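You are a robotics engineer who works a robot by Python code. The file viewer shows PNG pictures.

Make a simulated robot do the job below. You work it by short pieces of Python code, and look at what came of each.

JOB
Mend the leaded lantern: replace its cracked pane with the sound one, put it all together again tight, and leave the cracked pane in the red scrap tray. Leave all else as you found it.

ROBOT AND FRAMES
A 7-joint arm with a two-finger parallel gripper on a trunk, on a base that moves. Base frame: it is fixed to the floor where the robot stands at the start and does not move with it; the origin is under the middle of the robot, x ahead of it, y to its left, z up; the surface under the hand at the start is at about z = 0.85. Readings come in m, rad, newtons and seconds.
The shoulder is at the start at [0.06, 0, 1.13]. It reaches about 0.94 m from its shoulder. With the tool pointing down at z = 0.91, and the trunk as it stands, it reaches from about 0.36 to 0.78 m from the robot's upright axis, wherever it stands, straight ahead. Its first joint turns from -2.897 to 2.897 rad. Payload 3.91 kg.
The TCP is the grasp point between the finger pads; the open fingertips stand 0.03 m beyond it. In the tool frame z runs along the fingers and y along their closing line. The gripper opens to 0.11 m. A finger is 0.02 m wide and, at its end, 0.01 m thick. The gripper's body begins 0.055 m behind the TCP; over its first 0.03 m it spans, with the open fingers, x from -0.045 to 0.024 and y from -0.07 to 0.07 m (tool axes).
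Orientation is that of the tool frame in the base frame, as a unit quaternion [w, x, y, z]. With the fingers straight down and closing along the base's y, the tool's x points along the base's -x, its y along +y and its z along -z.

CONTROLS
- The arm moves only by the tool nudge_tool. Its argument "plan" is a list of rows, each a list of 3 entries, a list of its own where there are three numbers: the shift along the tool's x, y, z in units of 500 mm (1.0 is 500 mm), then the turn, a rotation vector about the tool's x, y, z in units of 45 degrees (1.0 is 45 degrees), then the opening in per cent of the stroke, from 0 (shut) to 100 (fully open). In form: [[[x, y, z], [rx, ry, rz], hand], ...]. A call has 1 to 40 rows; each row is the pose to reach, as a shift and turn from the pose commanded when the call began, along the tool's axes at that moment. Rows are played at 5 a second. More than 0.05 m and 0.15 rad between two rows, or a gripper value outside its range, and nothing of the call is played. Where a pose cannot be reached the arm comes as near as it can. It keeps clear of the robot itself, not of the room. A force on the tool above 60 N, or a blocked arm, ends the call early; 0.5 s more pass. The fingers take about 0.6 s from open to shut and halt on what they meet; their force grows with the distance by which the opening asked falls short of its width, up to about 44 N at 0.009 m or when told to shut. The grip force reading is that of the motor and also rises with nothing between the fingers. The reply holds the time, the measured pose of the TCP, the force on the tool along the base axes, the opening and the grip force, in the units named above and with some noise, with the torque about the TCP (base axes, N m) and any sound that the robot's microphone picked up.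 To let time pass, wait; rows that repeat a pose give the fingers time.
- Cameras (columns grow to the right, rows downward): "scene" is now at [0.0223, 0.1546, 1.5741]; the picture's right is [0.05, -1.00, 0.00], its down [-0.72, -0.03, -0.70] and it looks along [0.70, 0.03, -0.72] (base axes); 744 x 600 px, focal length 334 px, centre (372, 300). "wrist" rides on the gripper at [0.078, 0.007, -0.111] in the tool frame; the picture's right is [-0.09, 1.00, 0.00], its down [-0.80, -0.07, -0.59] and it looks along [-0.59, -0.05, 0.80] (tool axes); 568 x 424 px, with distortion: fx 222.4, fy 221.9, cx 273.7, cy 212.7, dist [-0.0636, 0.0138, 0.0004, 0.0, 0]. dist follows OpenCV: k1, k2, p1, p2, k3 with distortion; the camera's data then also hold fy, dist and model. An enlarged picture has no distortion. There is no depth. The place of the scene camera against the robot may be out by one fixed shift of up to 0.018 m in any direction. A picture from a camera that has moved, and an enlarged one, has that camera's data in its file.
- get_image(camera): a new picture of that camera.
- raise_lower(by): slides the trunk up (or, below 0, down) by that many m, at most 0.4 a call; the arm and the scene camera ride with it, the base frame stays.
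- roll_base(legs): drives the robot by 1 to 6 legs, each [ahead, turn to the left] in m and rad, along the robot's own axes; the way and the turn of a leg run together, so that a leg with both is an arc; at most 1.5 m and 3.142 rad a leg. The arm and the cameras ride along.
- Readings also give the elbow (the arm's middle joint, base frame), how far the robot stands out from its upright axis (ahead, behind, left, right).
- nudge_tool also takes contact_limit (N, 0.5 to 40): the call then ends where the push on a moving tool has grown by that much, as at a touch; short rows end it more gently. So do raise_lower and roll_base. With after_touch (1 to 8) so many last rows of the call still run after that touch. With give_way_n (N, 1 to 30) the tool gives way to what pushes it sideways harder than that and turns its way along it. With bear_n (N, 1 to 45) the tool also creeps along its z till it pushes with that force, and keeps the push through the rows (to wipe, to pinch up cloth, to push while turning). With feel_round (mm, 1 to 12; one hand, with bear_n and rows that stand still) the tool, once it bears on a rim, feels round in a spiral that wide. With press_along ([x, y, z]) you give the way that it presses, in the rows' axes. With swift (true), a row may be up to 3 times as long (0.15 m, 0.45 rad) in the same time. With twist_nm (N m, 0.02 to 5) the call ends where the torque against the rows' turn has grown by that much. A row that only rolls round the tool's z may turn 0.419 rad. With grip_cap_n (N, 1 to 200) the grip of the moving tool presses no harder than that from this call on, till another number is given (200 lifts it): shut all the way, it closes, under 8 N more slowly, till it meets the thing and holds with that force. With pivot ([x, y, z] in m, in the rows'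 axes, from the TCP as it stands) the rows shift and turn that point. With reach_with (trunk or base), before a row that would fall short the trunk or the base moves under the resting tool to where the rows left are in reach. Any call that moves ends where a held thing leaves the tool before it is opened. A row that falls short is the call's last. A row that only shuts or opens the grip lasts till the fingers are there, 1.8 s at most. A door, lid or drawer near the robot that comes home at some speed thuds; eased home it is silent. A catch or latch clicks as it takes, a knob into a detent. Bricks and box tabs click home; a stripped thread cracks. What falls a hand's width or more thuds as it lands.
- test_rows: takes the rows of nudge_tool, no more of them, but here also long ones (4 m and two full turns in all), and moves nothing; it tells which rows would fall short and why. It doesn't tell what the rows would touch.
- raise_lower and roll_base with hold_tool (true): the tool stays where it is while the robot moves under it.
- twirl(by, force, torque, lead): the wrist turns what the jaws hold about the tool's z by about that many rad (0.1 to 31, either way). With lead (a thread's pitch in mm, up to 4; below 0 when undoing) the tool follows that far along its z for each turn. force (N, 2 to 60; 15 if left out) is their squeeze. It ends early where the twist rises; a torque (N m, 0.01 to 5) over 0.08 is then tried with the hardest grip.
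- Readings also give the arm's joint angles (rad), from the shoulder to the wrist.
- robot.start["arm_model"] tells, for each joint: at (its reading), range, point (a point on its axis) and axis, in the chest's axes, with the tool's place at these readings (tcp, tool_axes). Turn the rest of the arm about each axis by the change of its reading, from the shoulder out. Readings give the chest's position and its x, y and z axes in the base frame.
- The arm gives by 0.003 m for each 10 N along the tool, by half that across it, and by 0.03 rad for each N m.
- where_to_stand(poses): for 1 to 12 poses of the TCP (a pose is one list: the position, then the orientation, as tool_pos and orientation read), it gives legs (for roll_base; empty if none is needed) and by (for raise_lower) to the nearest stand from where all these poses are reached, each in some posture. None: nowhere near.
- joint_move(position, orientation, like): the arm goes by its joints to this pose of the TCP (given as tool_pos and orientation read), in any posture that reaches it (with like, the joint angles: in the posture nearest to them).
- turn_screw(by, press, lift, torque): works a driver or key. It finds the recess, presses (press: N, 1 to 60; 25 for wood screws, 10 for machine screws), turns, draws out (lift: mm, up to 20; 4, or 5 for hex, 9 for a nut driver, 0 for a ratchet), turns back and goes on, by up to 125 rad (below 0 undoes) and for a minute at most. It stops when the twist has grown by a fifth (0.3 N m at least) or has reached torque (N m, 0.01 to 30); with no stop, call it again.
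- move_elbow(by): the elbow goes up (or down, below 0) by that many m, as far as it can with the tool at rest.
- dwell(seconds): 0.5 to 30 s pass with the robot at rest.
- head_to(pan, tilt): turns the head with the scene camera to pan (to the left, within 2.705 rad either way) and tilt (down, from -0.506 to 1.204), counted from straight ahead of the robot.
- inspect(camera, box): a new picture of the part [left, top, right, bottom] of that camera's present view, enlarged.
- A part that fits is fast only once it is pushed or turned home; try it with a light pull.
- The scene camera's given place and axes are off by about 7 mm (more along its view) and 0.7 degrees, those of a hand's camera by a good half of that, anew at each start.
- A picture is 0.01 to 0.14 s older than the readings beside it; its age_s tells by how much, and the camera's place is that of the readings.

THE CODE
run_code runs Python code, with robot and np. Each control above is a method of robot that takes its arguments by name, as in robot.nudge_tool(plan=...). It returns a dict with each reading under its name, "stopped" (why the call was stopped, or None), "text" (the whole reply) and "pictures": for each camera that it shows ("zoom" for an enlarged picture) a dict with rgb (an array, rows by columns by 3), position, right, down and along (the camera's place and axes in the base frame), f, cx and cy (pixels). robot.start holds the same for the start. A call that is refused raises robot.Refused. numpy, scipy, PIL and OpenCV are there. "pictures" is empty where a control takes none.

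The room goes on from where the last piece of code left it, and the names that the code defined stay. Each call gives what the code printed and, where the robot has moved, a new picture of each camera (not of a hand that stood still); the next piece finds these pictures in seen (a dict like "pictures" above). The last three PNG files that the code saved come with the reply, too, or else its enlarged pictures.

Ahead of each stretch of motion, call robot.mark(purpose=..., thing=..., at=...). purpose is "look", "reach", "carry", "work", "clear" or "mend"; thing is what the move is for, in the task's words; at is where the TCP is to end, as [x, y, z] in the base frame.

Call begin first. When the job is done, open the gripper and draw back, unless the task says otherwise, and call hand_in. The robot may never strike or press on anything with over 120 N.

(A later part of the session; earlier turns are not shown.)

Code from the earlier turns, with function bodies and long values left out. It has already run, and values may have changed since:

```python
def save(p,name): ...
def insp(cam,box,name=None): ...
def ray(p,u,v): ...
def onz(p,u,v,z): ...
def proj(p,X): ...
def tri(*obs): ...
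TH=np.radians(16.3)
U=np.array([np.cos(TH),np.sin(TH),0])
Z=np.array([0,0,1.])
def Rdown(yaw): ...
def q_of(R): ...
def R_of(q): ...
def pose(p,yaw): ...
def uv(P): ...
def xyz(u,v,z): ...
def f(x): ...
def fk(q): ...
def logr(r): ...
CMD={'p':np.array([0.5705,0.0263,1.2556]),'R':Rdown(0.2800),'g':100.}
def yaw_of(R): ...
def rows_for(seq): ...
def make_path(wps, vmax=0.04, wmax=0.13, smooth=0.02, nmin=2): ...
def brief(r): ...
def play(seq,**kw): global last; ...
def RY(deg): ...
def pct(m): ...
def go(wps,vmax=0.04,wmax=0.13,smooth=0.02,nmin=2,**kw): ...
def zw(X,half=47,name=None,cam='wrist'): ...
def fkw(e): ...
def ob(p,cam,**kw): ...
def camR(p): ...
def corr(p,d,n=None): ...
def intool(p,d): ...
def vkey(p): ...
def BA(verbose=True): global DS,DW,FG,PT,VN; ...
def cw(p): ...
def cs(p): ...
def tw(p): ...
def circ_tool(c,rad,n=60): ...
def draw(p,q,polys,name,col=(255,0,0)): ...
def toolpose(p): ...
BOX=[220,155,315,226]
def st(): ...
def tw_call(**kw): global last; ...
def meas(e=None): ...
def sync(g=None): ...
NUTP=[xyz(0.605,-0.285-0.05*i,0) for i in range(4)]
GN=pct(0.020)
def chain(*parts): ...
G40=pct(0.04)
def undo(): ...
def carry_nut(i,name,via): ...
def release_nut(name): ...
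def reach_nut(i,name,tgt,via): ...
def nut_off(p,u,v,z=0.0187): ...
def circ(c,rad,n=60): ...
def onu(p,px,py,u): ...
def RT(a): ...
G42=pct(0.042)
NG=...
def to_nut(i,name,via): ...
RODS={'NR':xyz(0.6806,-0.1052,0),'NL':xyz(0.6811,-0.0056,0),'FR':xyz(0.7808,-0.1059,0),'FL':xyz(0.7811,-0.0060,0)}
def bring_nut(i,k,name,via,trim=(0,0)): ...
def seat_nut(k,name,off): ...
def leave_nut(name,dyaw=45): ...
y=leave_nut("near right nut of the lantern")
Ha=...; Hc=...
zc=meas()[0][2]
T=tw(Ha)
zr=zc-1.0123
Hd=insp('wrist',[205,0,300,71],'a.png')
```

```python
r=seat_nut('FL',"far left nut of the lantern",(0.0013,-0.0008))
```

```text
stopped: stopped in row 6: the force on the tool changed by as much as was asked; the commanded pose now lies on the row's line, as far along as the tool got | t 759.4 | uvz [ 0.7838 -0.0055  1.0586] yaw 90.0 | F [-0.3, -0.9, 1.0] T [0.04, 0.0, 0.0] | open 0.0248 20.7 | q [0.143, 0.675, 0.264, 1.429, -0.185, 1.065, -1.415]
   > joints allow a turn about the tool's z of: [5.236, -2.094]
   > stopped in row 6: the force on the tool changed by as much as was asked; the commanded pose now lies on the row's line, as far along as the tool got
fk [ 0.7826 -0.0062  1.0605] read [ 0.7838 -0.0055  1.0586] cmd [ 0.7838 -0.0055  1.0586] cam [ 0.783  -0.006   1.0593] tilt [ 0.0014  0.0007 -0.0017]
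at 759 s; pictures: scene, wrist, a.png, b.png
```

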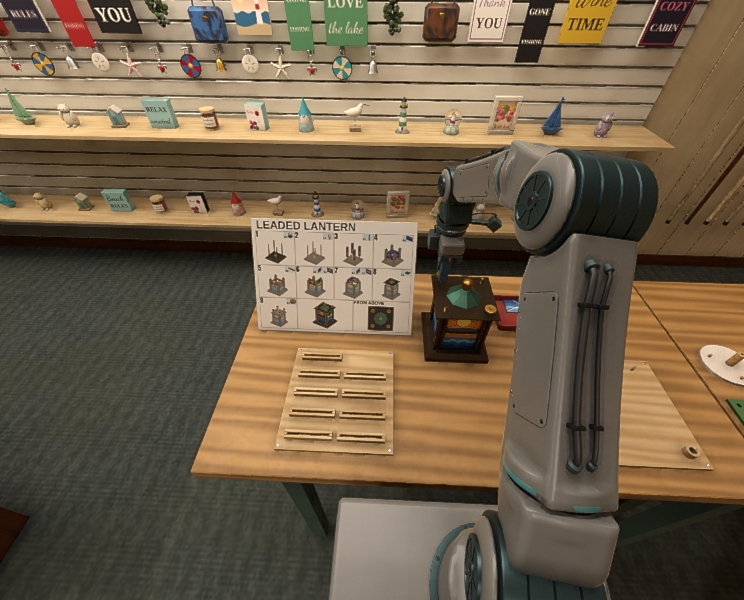

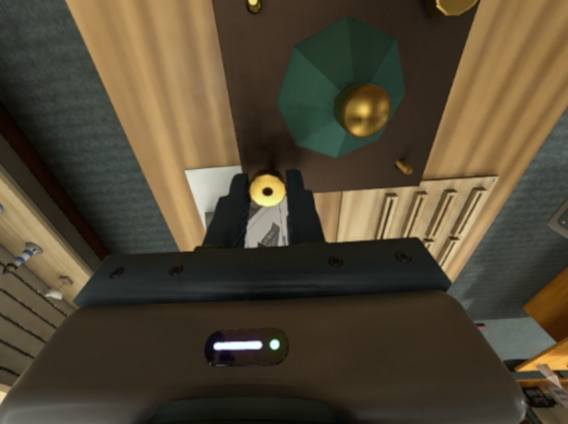

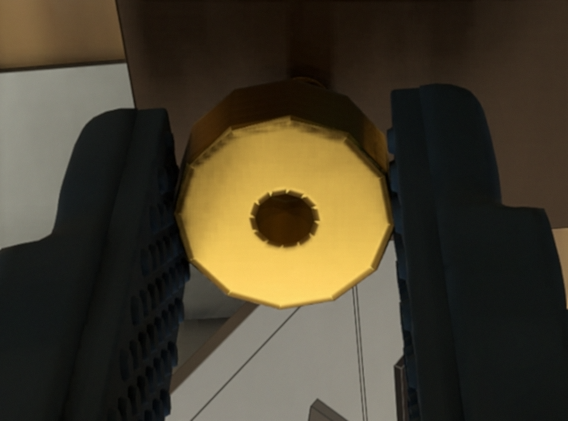

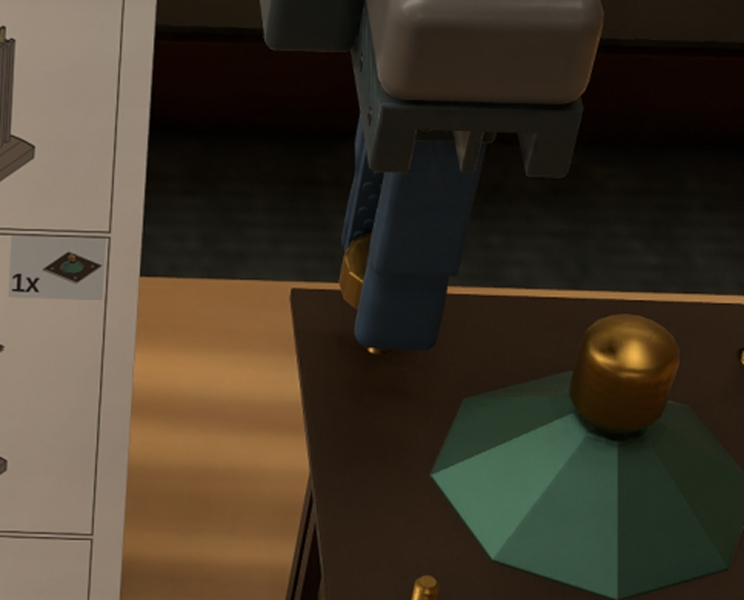

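```python
He=insp('wrist',[205,0,300,71],'a.png');Hf=insp('wrist',[100,60,400,284]);Hg=insp('wrist',[355,130,450,201],'b.png');Hh=insp('wrist',[220,135,315,206],'c.png')
```

```text
at 759 s; pictures: a.png, b.png, c.png
```

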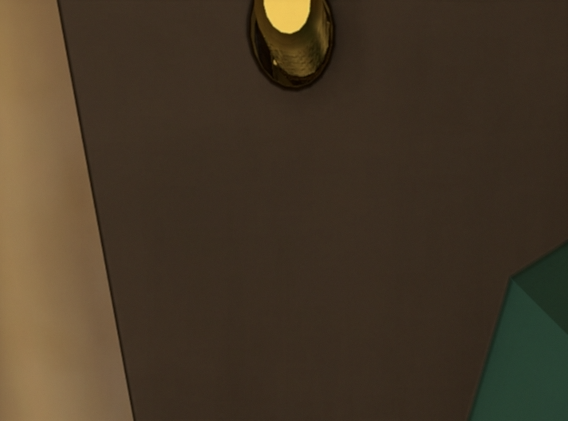

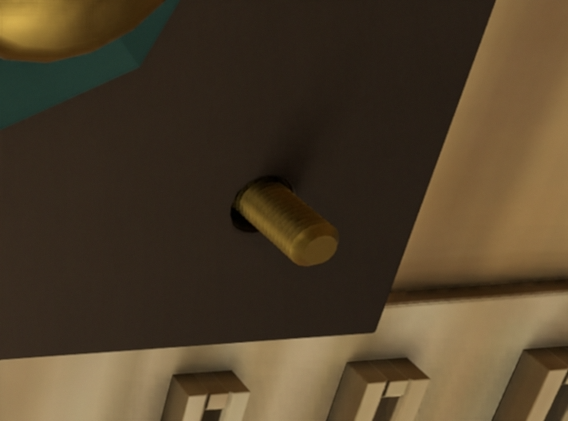

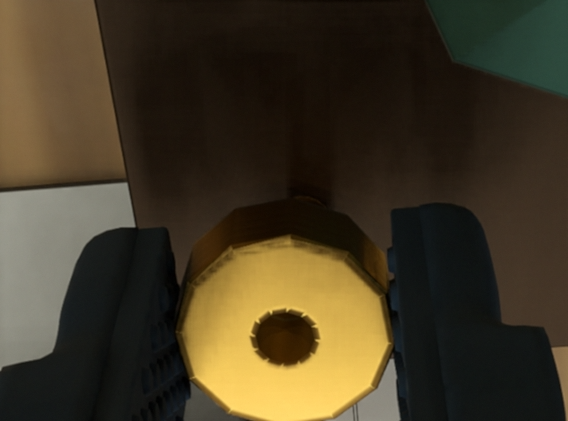

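```python
z1_=1.0713;z2_=meas()[0][2];print(z2_)
print('dome corner',onz(tw(Ha),416,20,z1_-1.0123),onz(tw(Hh),455,62,z2_-1.0123))
print('dome corner2',onz(tw(Hd),472,271,z1_-1.0123),onz(tw(He),512,278,z2_-1.0123))
print('edge',onz(tw(Ha),116,158,z1_-1.0123),onz(tw(Hh),128,182,z2_-1.0123))
print('FR tip',onz(tw(Hd),260,20,z1_-1.0263),onz(tw(He),287,4,z2_-1.0263))
print('NL tip',onz(tw(Hc),554,197,z1_-1.0263),onz(tw(Hg),319,250,z2_-1.0263))
print('hole top edge',onz(tw(Ha),277,151,z1_-1.0123),onz(tw(Hh),305,184,z2_-1.0123))
```

```text
1.0594505644301195
dome corner [0.0217 0.0183 0.059 ] [0.02   0.0223 0.0472]
dome corner2 [0.0805 0.0192 0.059 ] [0.0793 0.0228 0.0472]
edge [ 0.0065 -0.0236  0.059 ] [ 0.008  -0.0202  0.0472]
FR tip [ 0.1006 -0.0004  0.045 ] [0.0995 0.003  0.0332]
NL tip [0.0017 0.0973 0.045 ] [-0.0005  0.1019  0.0332]
hole top edge [ 0.0056 -0.0015  0.059 ] [0.0057 0.0025 0.0472]
at 759 s; pictures: none, as the robot has not moved
```

```python
CMD['p']=RODS['FL']+RY(90).apply([0.0013,-0.0008,0])+z2_*Z;CMD['R']=RY(90);print(uv(CMD['p']))
t=xyz(0.7800,-0.0071,0)
robot.mark(purpose="mend",thing="far left nut of the lantern",at=list(t+1.049*Z))
r=play([(t+0.001*U+1.0615*Z,RY(90),GN),(t+1.0615*Z,RY(90),GN)]);st()
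He=insp('wrist',[205,0,300,71],'a.png');Hh=insp('wrist',[220,135,315,206],'c.png')
```

```text
[ 0.7819 -0.0073  1.0595]
stopped: None | t 760.1 | uvz [ 0.78   -0.0068  1.0595] yaw 90.0 | F [-0.7, 0.2, -0.4] T [-0.01, -0.02, 0.0] | open 0.0248 20.3 | q [0.145, 0.667, 0.264, 1.442, -0.183, 1.063, -1.415]
   > joints allow a turn about the tool's z of: [5.236, -2.094]
fk [ 0.779  -0.0066  1.061 ] read [ 0.78   -0.0068  1.0595] cmd [ 0.78   -0.0071  1.0615] cam [ 0.7794 -0.0058  1.0612] tilt [ 0.0002  0.0066 -0.0033]
at 760 s; pictures: scene, wrist, a.png, c.png
```

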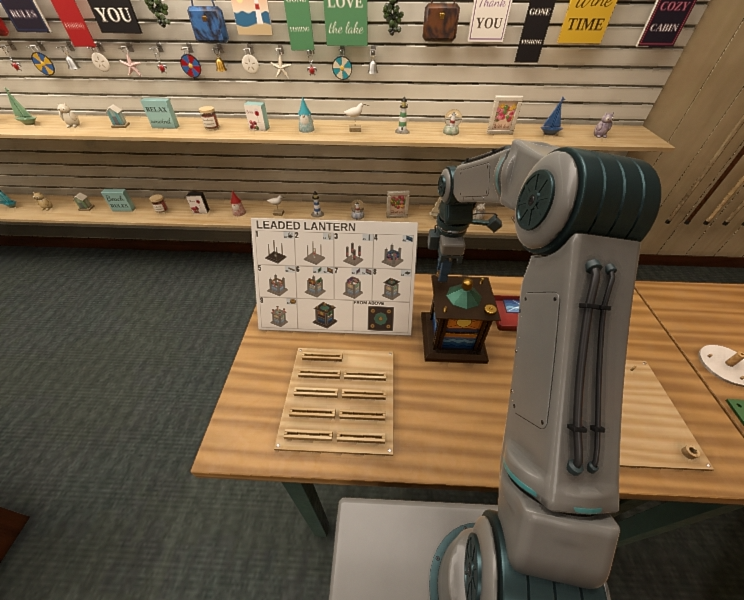

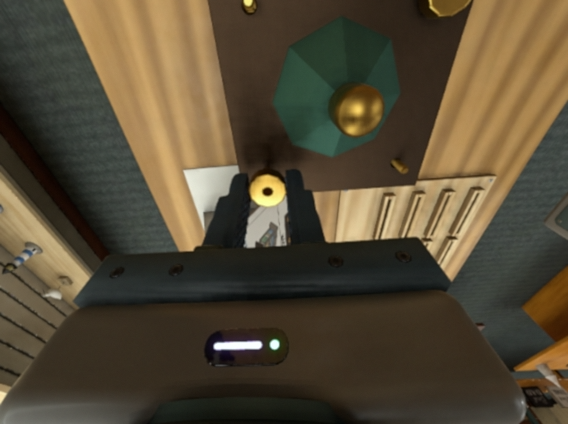

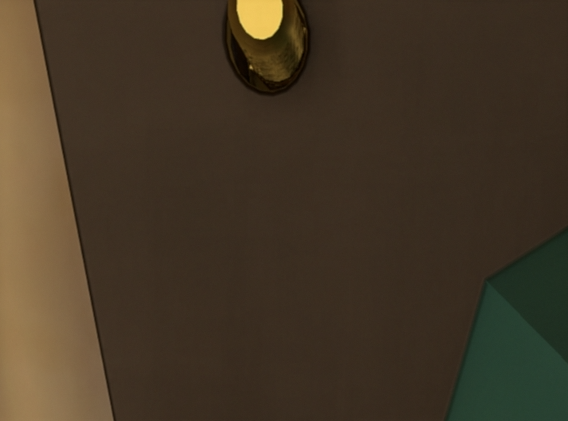

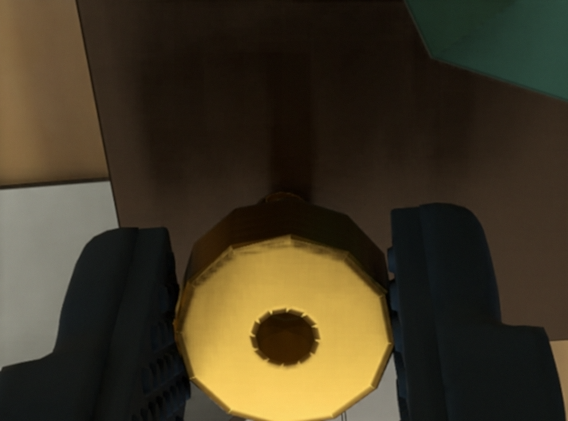

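```python
robot.mark(purpose="work",thing="far left nut of the lantern",at=list(t+1.045*Z))
r=play([(t+z*Z,RY(90),GN) for z in (1.060,1.058,1.056,1.0535,1.051,1.049,1.047,1.045,1.043)],contact_limit=4);st()
Wn=insp('wrist',BOX,'a.png')
```

```text
stopped: stopped in row 8: the force on the tool changed by as much as was asked; the commanded pose now lies on the row's line, as far along as the tool got | t 762.2 | uvz [ 0.7807 -0.0059  1.0481] yaw 90.0 | F [-0.1, 0.4, 0.0] T [0.03, -0.05, 0.0] | open 0.0248 20.0 | q [0.143, 0.681, 0.262, 1.452, -0.188, 1.037, -1.414]
   > joints allow a turn about the tool's z of: [5.236, -2.094]
   > stopped in row 8: the force on the tool changed by as much as was asked; the commanded pose now lies on the row's line, as far along as the tool got
fk [ 0.7799 -0.0061  1.0496] read [ 0.7807 -0.0059  1.0481] cmd [ 0.7807 -0.0059  1.0481] cam [ 0.7821 -0.0059  1.0504] tilt [0.0013 0.0014 0.0009]
at 762 s; pictures: scene, wrist, a.png
```

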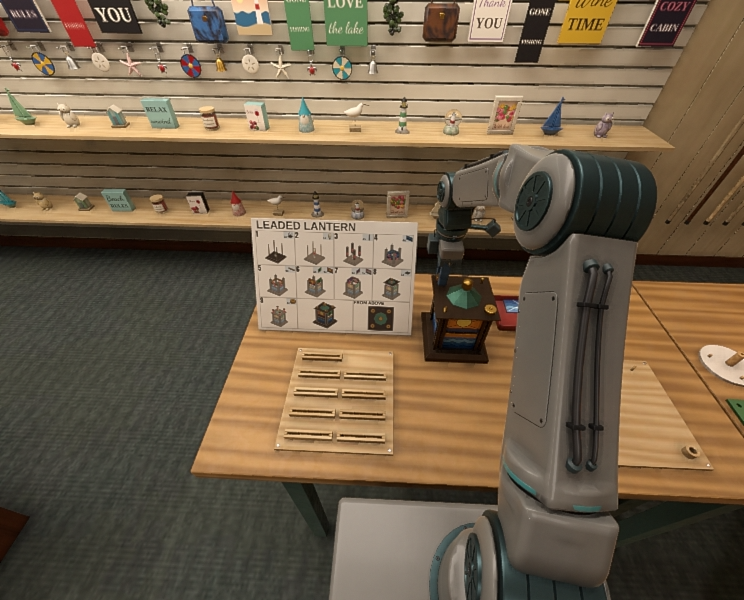

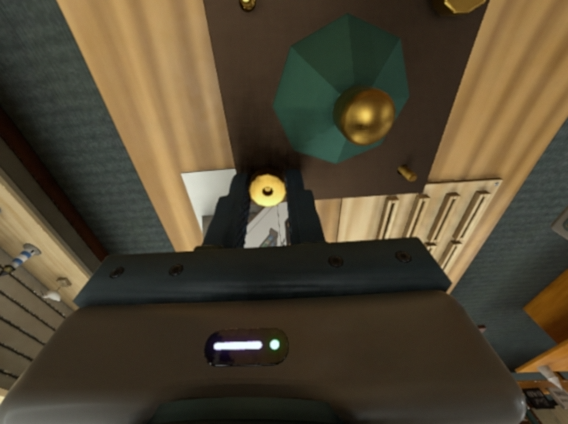

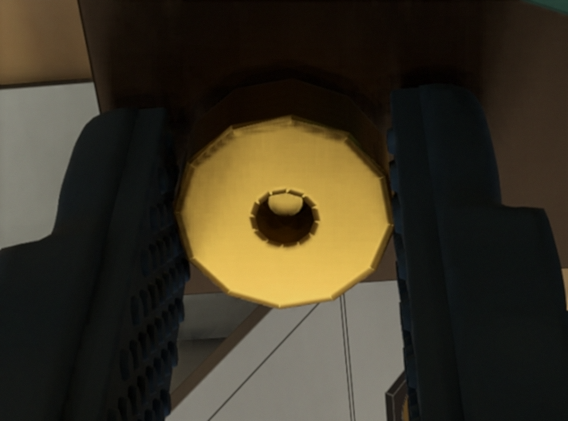

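```python
def tighten():
    tot=0
    for i in range(3):
        r=tw_call(by=31 if i==0 else 14,force=15,torque=0.35,lead=1.0);tot+=r['fingers rolled']
        insp('wrist',BOX,'ab'[min(i,1)]+'.png')
        if r['stopped'] or tot>33: break
    print('total',tot);return r
r=tighten()
```

```text
stopped: None | t 821.5 | uvz [ 0.7811 -0.0059  1.0451] yaw -190.5 | F [-0.5, -0.6, 0.9] T [-0.01, 0.0, 0.03] | open 0.0385 0.0 | q [-0.487, 0.784, -0.74, 1.475, 0.578, 1.094, 2.95]
   > mean force: [-0.04, -0.01, 0.12]
   > fingers rolled: 20.595
   > strokes: 7
fk [ 0.7795 -0.0054  1.0445] tilt [ 0.0095  0.0128 -0.9999]
stopped: the twist at the wrist rose to the torque asked for | t 881.5 | uvz [ 0.782  -0.0059  1.0484] yaw -135.6 | F [0.1, -0.4, 0.1] T [0.01, -0.03, 0.01] | open 0.0591 0.0 | q [-0.363, 0.723, -0.525, 1.459, 0.387, 1.061, 2.124]
   > mean force: [-0.04, 0.3, 0.14]
   > fingers rolled: 7.226
   > strokes: 6
   > stopped: the twist at the wrist rose to the torque asked for
fk [ 0.78   -0.0062  1.0485] tilt [ 0.003  -0.0016 -1.    ]
total 27.820999999999998
at 882 s; pictures: scene, wrist, a.png, b.png
```

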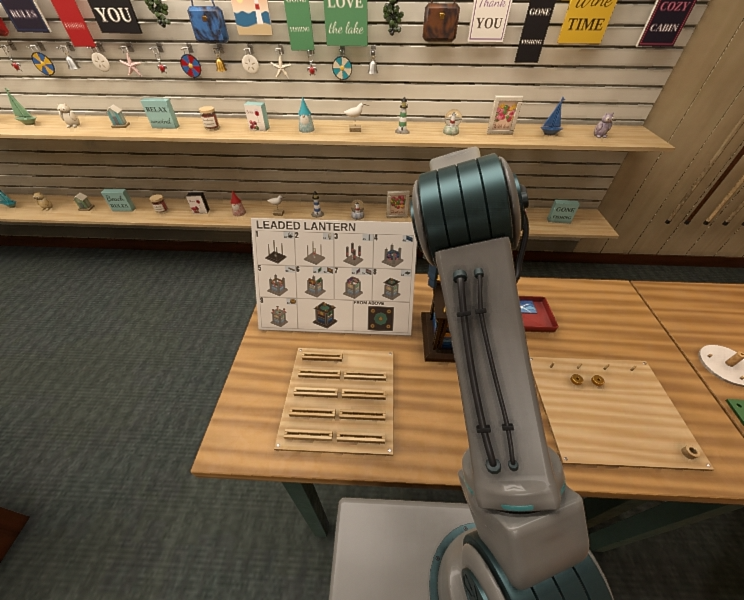

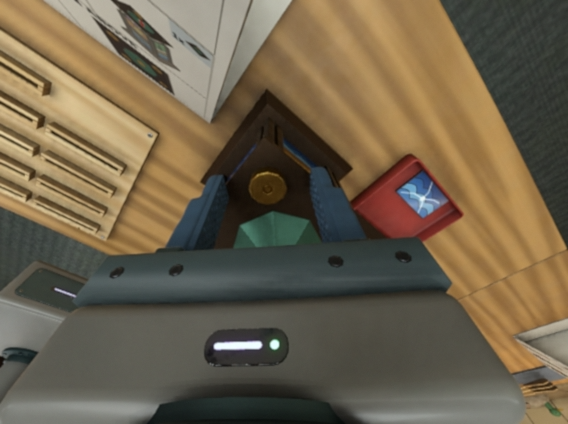

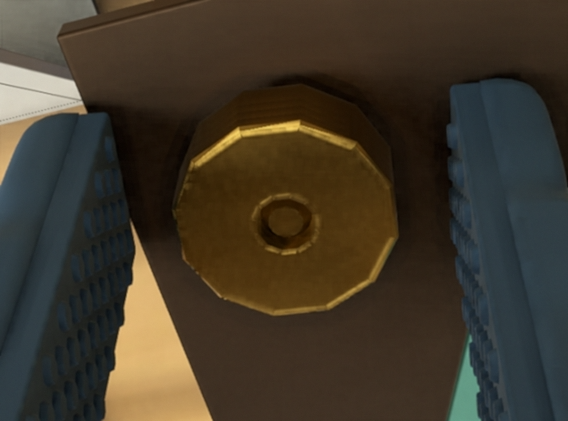

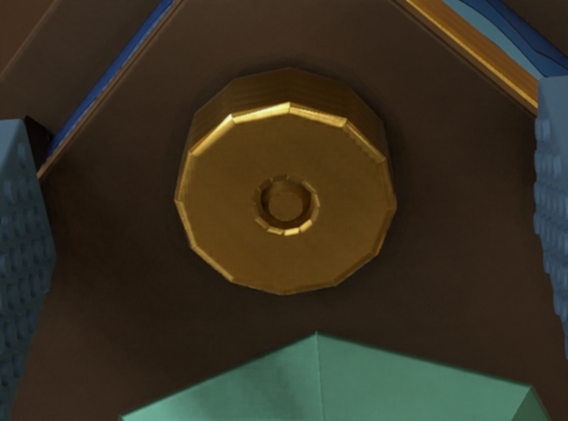

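```python
y=leave_nut("far left nut of the lantern",40);print(y)
Wn=to_nut(1,"near left nut of the lantern",[(xyz(0.765,-0.06,1.13),y+35),(xyz(0.68,-0.20,1.11),y+95),(xyz(0.615,-0.31,1.04),y+150),(xyz(0.606,-0.335,0.99),85)])
Sr=insp('scene',[400,268,524,368],'b.png')
```

```text
sync [ 0.7809 -0.0058  1.0485] [ 0.0046 -0.001  -1.    ]
stopped: None | t 883.8 | uvz [ 0.7781 -0.0049  1.1071] yaw -95.7 | F [0.1, 0.9, -0.4] T [-0.03, 0.02, 0.0] | open 0.0422 0.0 | q [-0.279, 0.63, -0.393, 1.388, 0.244, 1.173, 1.531]
   > joints allow a turn about the tool's z of: [1.92, -5.236]
-95.63782338270255
stopped: None | t 890.7 | uvz [ 0.6033 -0.3352  0.8911] yaw 89.7 | F [-0.5, 0.6, 0.5] T [-0.04, 0.01, 0.0] | open 0.0422 0.1 | q [0.78, 0.785, 0.164, 1.799, -0.211, 0.576, -2.054]
   > joints allow a turn about the tool's z of: [6.109, -1.571]
fk [ 0.6031 -0.3344  0.8933] read [ 0.6033 -0.3352  0.8911] cmd [ 0.6053 -0.3355  0.8918] cam [ 0.604  -0.3346  0.894 ] tilt [ 0.002   0.001  -0.0049]
at 891 s; pictures: scene, wrist, c.png, b.png
```

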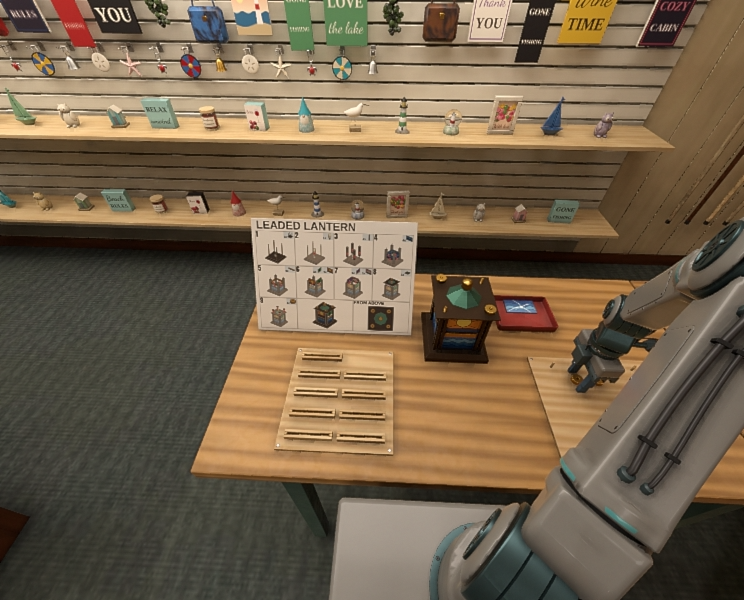

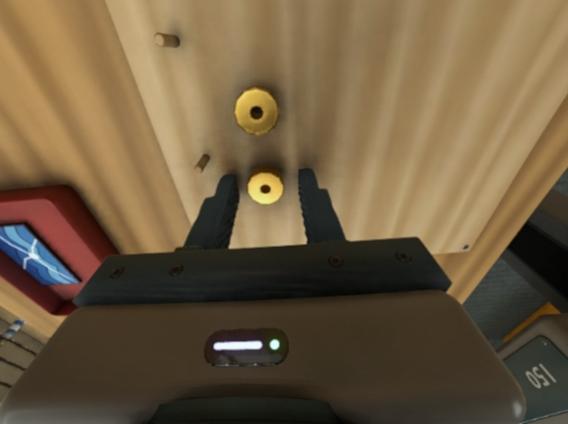

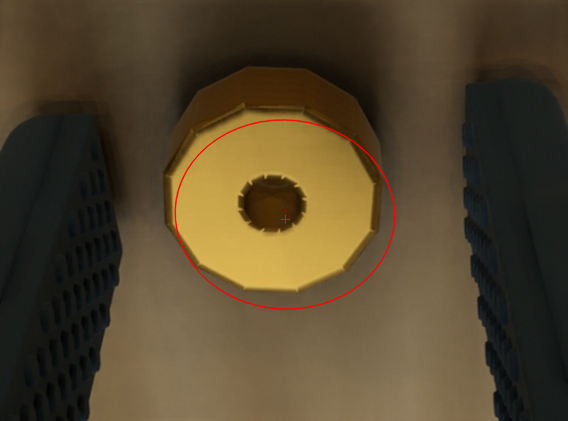

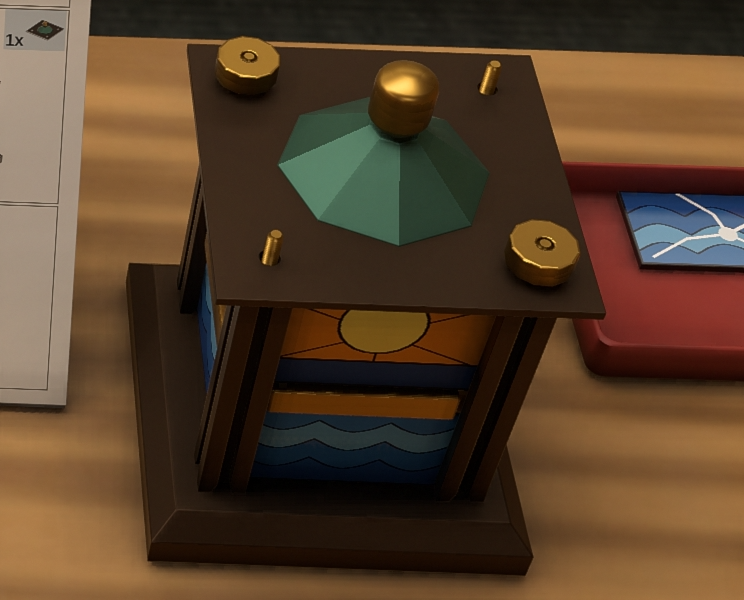

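```python
pm=meas()[0];d_=0.8*(pm-CMD['p']);print(uv(d_));CMD['p']=CMD['p']+d_
o=onz(tw(Wn),272,203,0.0195);print(o)
NG[1]=CMD['p'].copy();NG[1][2]=0.8918
Ha,Hb,Hc=bring_nut(1,'NL',"near left nut of the lantern",[xyz(0.625,-0.22,1.07),xyz(0.66,-0.06,1.11)],trim=(o[0],o[1]))
zc=meas()[0][2];T=tw(Ha);zr=zc-1.0123
draw(Ha,T,[circ_tool([0,0,zr],0.003),circ_tool([0,0,0.018],0.004)],'b.png')
```

```text
[-0.0016  0.0006  0.0008]
[ 0.0017 -0.0013  0.0195]
stopped: None | t 891.2 | uvz [ 0.6049 -0.3369  0.8907] yaw 89.7 | F [-0.6, -0.3, 0.7] T [0.0, 0.03, -0.01] | open 0.0235 14.8 | q [0.782, 0.791, 0.164, 1.791, -0.211, 0.579, -2.056]
   > joints allow a turn about the tool's z of: [6.109, -1.571]
fk [ 0.6037 -0.3363  0.8922] read [ 0.6049 -0.3369  0.8907] cmd [ 0.605  -0.3366  0.8918] cam [ 0.6032 -0.3369  0.892 ] tilt [ 0.0024  0.0016 -0.0057]
stopped: None | t 895.4 | uvz [ 0.6835 -0.0066  1.0674] yaw 89.7 | F [0.6, 1.2, -0.9] T [0.0, 0.03, 0.04] | open 0.0234 15.3 | q [0.253, 0.433, 0.358, 1.827, -0.185, 0.913, -1.379]
   > joints allow a turn about the tool's z of: [5.411, -2.443]
fk [ 0.6828 -0.0072  1.0704] read [ 0.6835 -0.0066  1.0674] cmd [ 0.6811 -0.0056  1.071 ] cam [ 0.6838 -0.0068  1.0697] tilt [ 0.0018 -0.0005 -0.0062]
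at 895 s; pictures: scene, wrist, a.png, c.png, b.png
```

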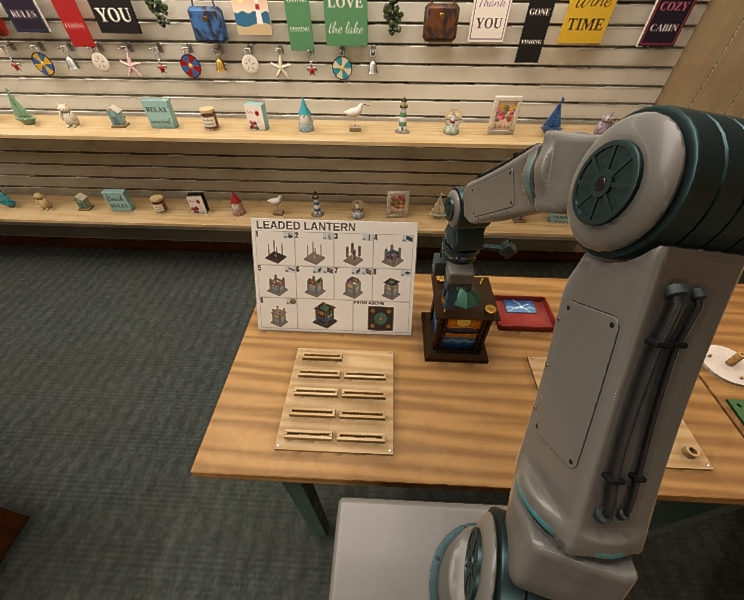

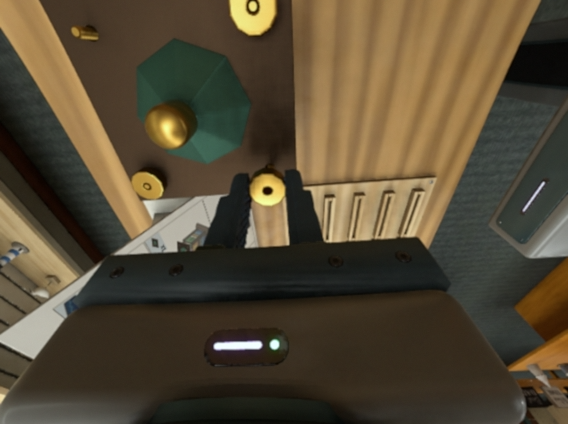

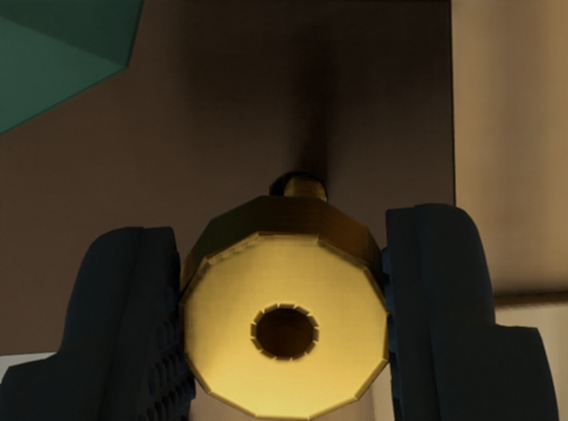

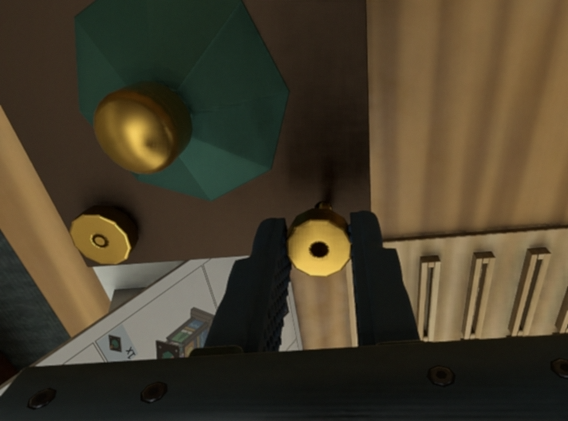

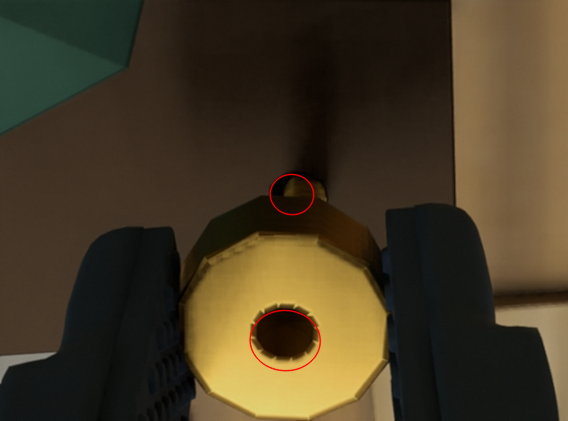

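```python
nut=onz(T,285,332,0.0180);s1=onz(T,284,197,zr-0.001);s2=onz(T,327,195,zr-0.001);hole=onz(T,299,197,zr);print(zc,nut,s1,s2,hole)
rod=np.array([(s1[0]+s2[0])/2,(s1[1]+s2[1])/2]);dome=onz(T,128,67,zr)[:2];REL=rod-dome;print(rod,dome)
off=rod-nut[:2];print(off)
t=CMD['p']+CMD['R'].apply([off[0],off[1],0]);t[2]=0
robot.mark(purpose="work",thing="near left nut of the lantern",at=list(t+1.045*Z))
r=play([(t+z*Z,RY(90),GN) for z in (1.0685,1.066,1.064)]);st()
Hh=insp('wrist',[220,135,315,206],'c.png')
```

```text
1.0691532730245283 [0.0011 0.0002 0.018 ] [ 0.0001 -0.001   0.0559] [-0.0001  0.0049  0.0559] [-0.0005  0.001   0.0569]
[0.    0.002] [ 0.0196 -0.0193]
[-0.0011  0.0018]
stopped: None | t 896.5 | uvz [ 0.6797 -0.005   1.0623] yaw 89.7 | F [-0.1, 1.0, -0.8] T [0.06, 0.02, 0.01] | open 0.0234 14.8 | q [0.248, 0.44, 0.356, 1.843, -0.19, 0.892, -1.372]
   > joints allow a turn about the tool's z of: [5.411, -2.443]
fk [ 0.6803 -0.0054  1.0624] read [ 0.6797 -0.005   1.0623] cmd [ 0.6793 -0.0045  1.064 ] cam [ 0.6813 -0.0043  1.0621] tilt [ 0.0013  0.0007 -0.0046]
at 896 s; pictures: scene, wrist, c.png
```

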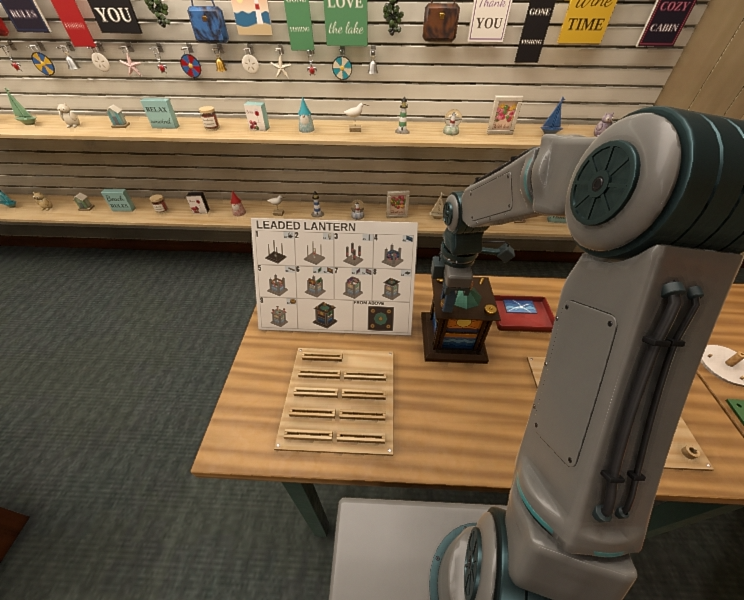

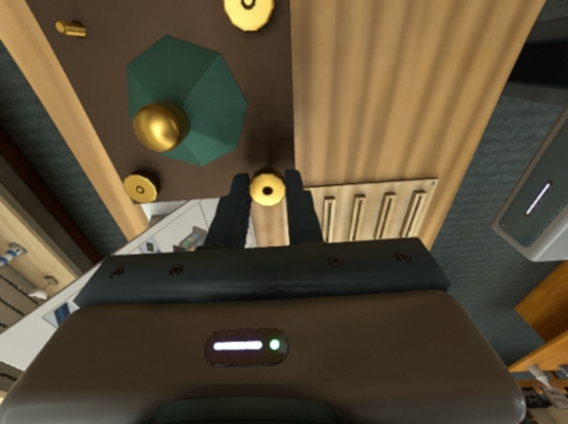

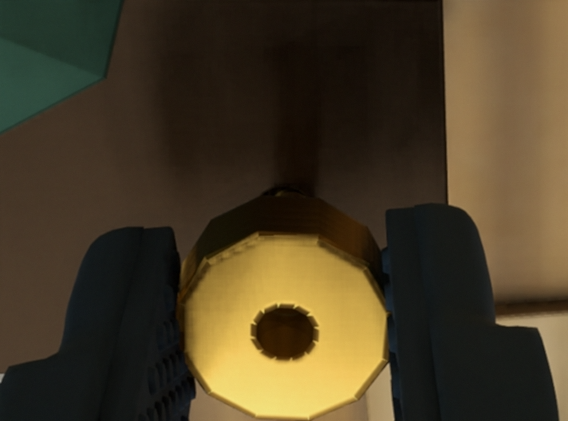

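```python
zc=meas()[0][2];dome2=onz(tw(Hh),106,77,zc-1.0123)[:2];off=dome2+REL-nut[:2];print(off)
if np.linalg.norm(off)<0.001:
    r=play([(t+z*Z,RY(90),GN) for z in (1.0615,1.059,1.0565,1.054,1.0515,1.0495,1.0475,1.0455,1.0435)],contact_limit=4);st()
    Wn=insp('wrist',BOX,'a.png')
```

```text
[0.0003 0.0001]
stopped: stopped in row 7: the force on the tool changed by as much as was asked; the commanded pose now lies on the row's line, as far along as the tool got | t 898.4 | uvz [ 0.6801 -0.005   1.0499] yaw 89.7 | F [-0.1, -0.5, 0.5] T [0.0, 0.03, -0.01] | open 0.0234 14.6 | q [0.244, 0.457, 0.351, 1.855, -0.199, 0.864, -1.365]
   > joints allow a turn about the tool's z of: [5.411, -2.443]
   > stopped in row 7: the force on the tool changed by as much as was asked; the commanded pose now lies on the row's line, as far along as the tool got
fk [ 0.68   -0.0056  1.0508] read [ 0.6801 -0.005   1.0499] cmd [ 0.6801 -0.005   1.0499] cam [ 0.681  -0.0051  1.0506] tilt [ 0.0001 -0.0009  0.0005]
at 898 s; pictures: scene, wrist, a.png
```

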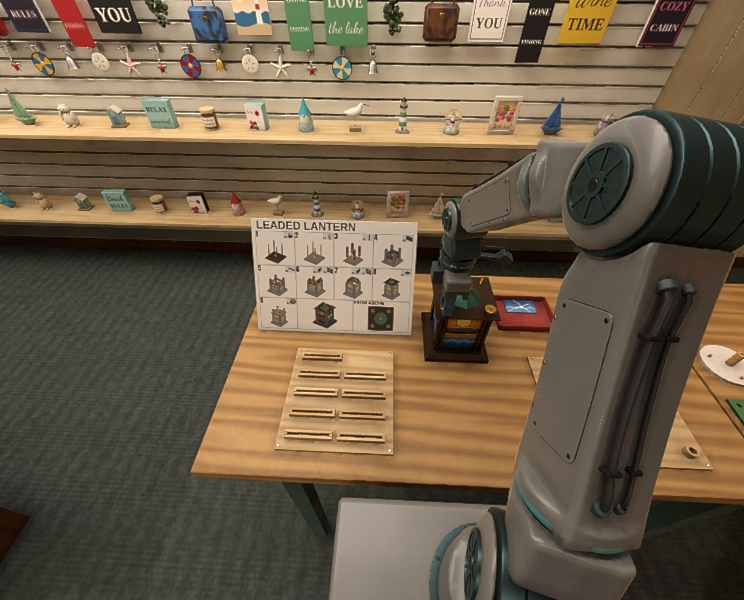

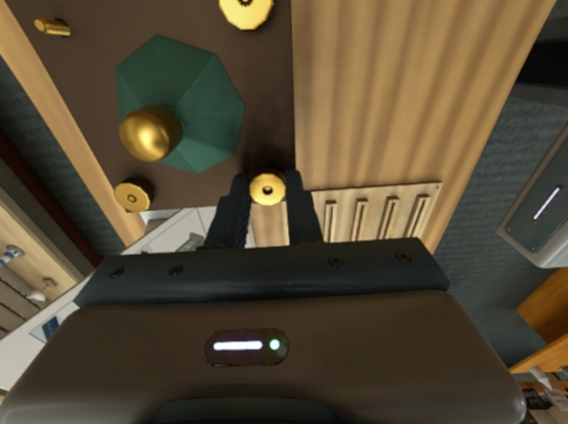

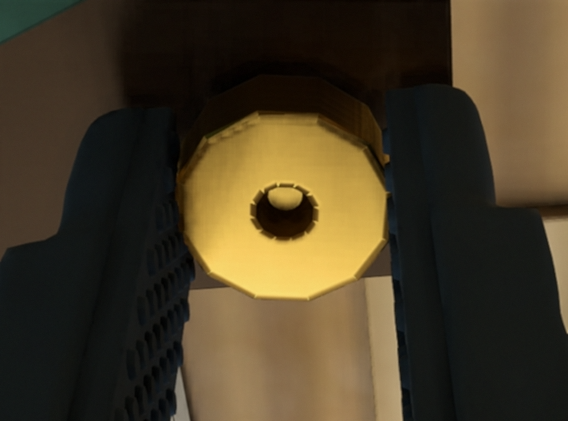

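```python
r=tighten()
```

```text
stopped: None | t 957.2 | uvz [ 0.6812 -0.0059  1.0447] yaw 158.3 | F [-0.3, -0.3, 0.2] T [0.01, -0.01, -0.02] | open 0.0365 0.1 | q [-0.738, 0.632, -0.953, 1.864, 0.634, 0.972, 3.018]
   > mean force: [0.1, -0.01, 0.13]
   > fingers rolled: 20.769
   > strokes: 7
fk [ 0.6803 -0.0057  1.0473] tilt [ 0.0055  0.0099 -0.9999]
stopped: it turns too hard, or the strokes slip, at about 0.33 N m | t 999.1 | uvz [ 0.6798 -0.0061  1.0442] yaw -185.2 | F [0.4, 0.0, -0.3] T [0.01, 0.02, -0.02] | open 0.0371 0.1 | q [-0.682, 0.59, -0.859, 1.871, 0.557, 0.927, 2.791]
   > mean force: [-0.29, 0.22, 0.15]
   > fingers rolled: 5.585
   > strokes: 5
   > stopped: it turns too hard, or the strokes slip, at about 0.33 N m
fk [ 0.6794 -0.0062  1.0449] tilt [ 0.0097  0.0038 -0.9999]
total 26.354
at 999 s; pictures: scene, wrist, a.png, b.png
```

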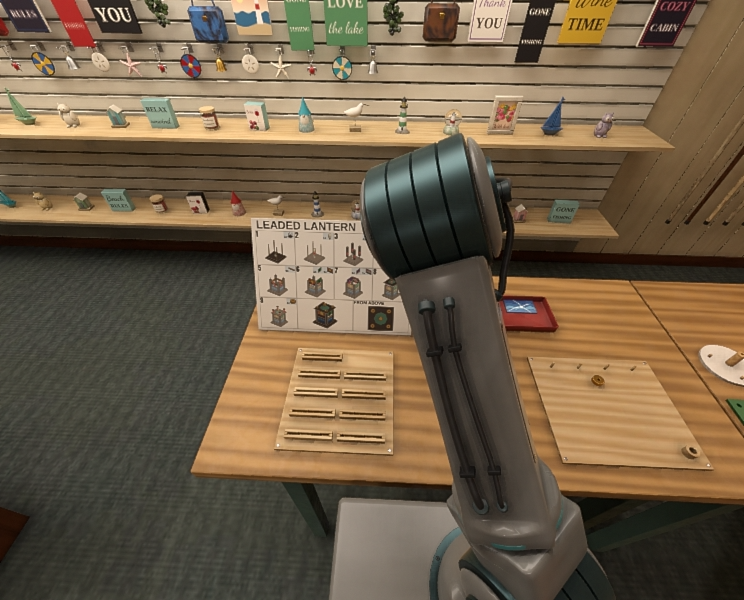

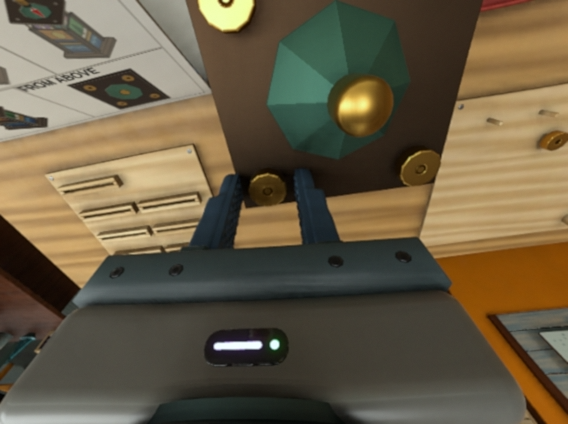

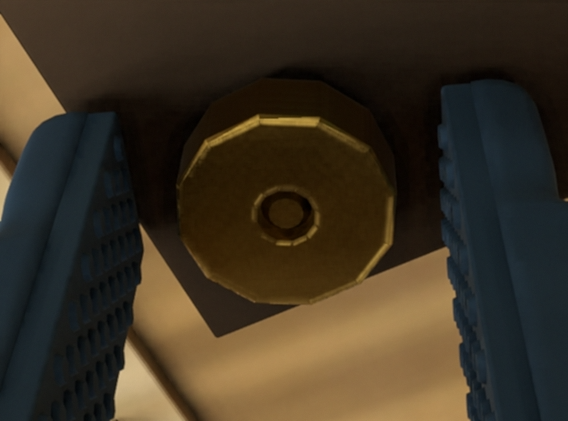

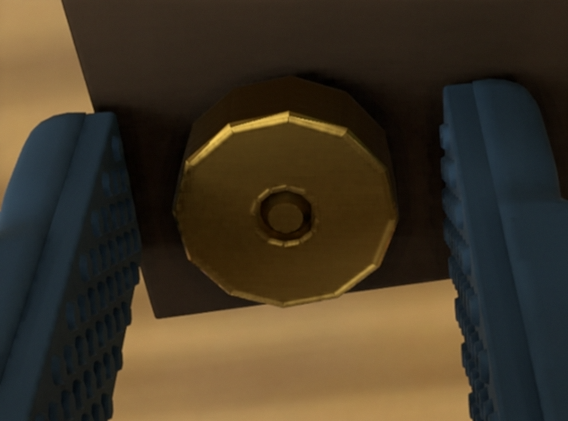

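```python
sync(G40);p=CMD['p'].copy();R0=CMD['R']
robot.mark(purpose="clear",thing="near left nut of the lantern",at=list(xyz(0.645,-0.13,1.115)))
r=play(chain([(p+0.004*Z,R0,G40),(p+0.014*Z,R0,G40)],('path',[(xyz(0.672,-0.015,1.105),RY(-155),G42),(xyz(0.645,-0.13,1.115),RY(-82),G42)])))
NG[2]=NUTP[2]+xyz(0.0,-0.0006,0.8918)
Wn=to_nut(2,"far right nut of the lantern",[(xyz(0.625,-0.25,1.09),-10),(xyz(0.61,-0.35,1.04),50),(xyz(0.605,-0.385,0.99),85)])
Sr=insp('scene',[400,268,524,368],'b.png')
```

```text
sync [ 0.6799 -0.006   1.045 ] [ 0.0105  0.0039 -0.9999]
stopped: None | t 1003.0 | uvz [ 0.6441 -0.1287  1.1132] yaw -82.1 | F [-0.6, 0.0, -1.4] T [0.03, -0.03, 0.01] | open 0.0419 0.0 | q [-0.234, 0.34, -0.578, 1.861, 0.222, 1.005, 0.993]
   > joints allow a turn about the tool's z of: [2.793, -4.363]
stopped: None | t 1009.5 | uvz [ 0.6055 -0.3855  0.89  ] yaw 89.7 | F [-0.1, 0.0, -0.1] T [0.0, -0.02, -0.02] | open 0.0419 0.1 | q [0.756, 0.84, 0.04, 1.667, -0.056, 0.639, -2.255]
   > joints allow a turn about the tool's z of: [6.109, -1.396]
fk [ 0.6038 -0.3851  0.891 ] read [ 0.6055 -0.3855  0.89  ] cmd [ 0.605  -0.3856  0.8918] cam [ 0.6051 -0.3853  0.8901] tilt [-0.0016  0.0046 -0.0025]
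at 1010 s; pictures: scene, wrist, c.png, b.png
```

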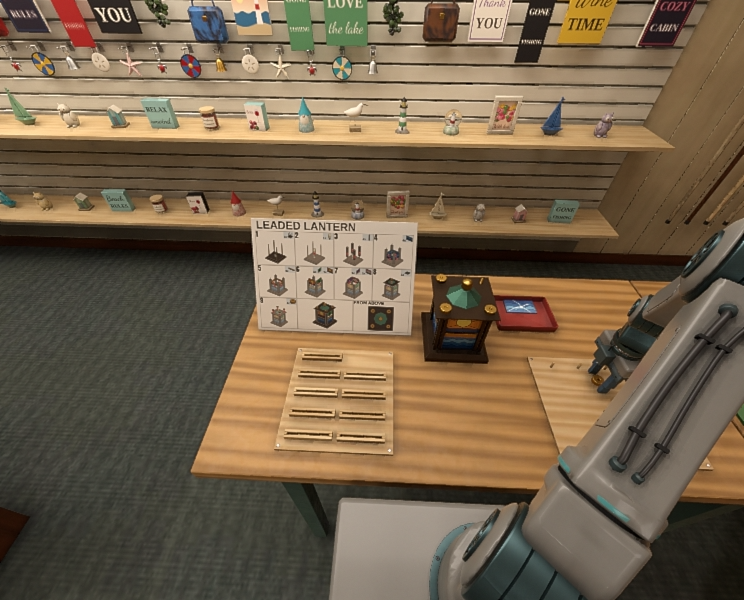

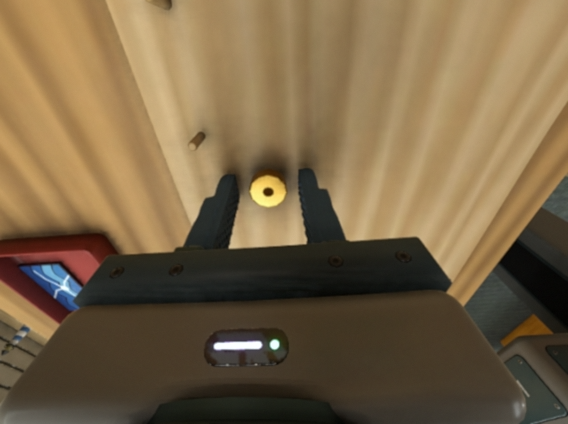

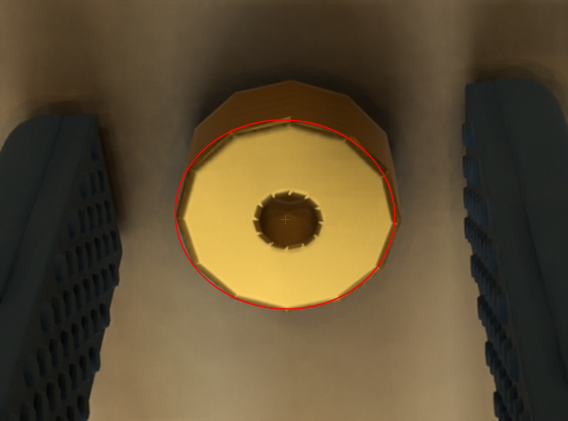

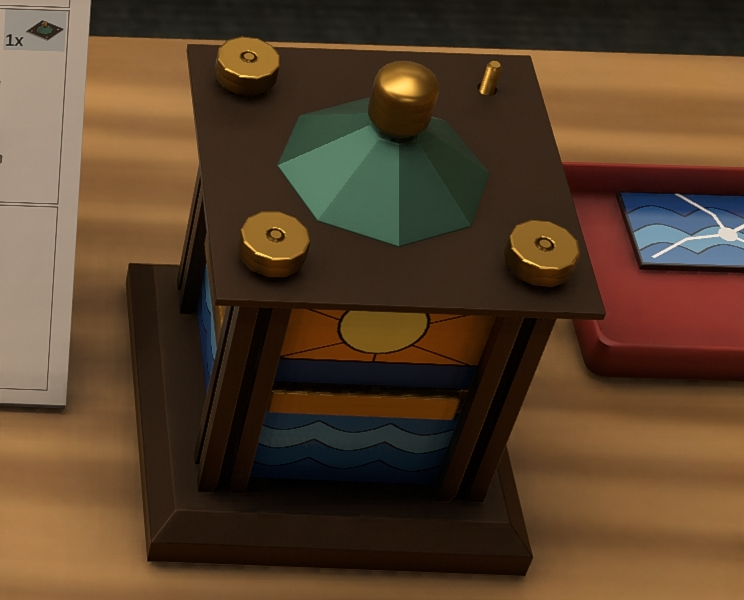

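```python
Ha,Hb,Hc=bring_nut(2,'FR',"far right nut of the lantern",[xyz(0.68,-0.28,1.07),xyz(0.765,-0.135,1.11)])
zc=meas()[0][2];T=tw(Ha);zr=zc-1.0123
draw(Ha,T,[circ_tool([0,0,zr],0.003),circ_tool([0,0,0.018],0.004)],'b.png')
```

```text
stopped: None | t 1010.1 | uvz [ 0.6056 -0.3857  0.8905] yaw 89.7 | F [0.2, 0.2, 1.1] T [0.01, -0.01, 0.0] | open 0.025 21.5 | q [0.756, 0.84, 0.04, 1.665, -0.056, 0.639, -2.255]
   > mean force: [0.06, -0.26, -0.02]
   > joints allow a turn about the tool's z of: [6.109, -1.396]
fk [ 0.6044 -0.3857  0.8915] read [ 0.6056 -0.3857  0.8905] cmd [ 0.605  -0.3856  0.8918] cam [ 0.6052 -0.3856  0.8906] tilt [-0.0025  0.0028 -0.0026]
stopped: None | t 1014.5 | uvz [ 0.7812 -0.1051  1.0695] yaw 89.7 | F [-0.1, 0.0, 0.0] T [0.02, 0.0, -0.01] | open 0.025 21.3 | q [0.204, 0.658, 0.093, 1.407, -0.058, 1.077, -1.674]
   > joints allow a turn about the tool's z of: [5.236, -1.92]
fk [ 0.7795 -0.1049  1.0697] read [ 0.7812 -0.1051  1.0695] cmd [ 0.7808 -0.1059  1.071 ] cam [ 0.7817 -0.106   1.0707] tilt [ 0.0061 -0.0013 -0.0023]
at 1015 s; pictures: scene, wrist, a.png, c.png, b.png
```

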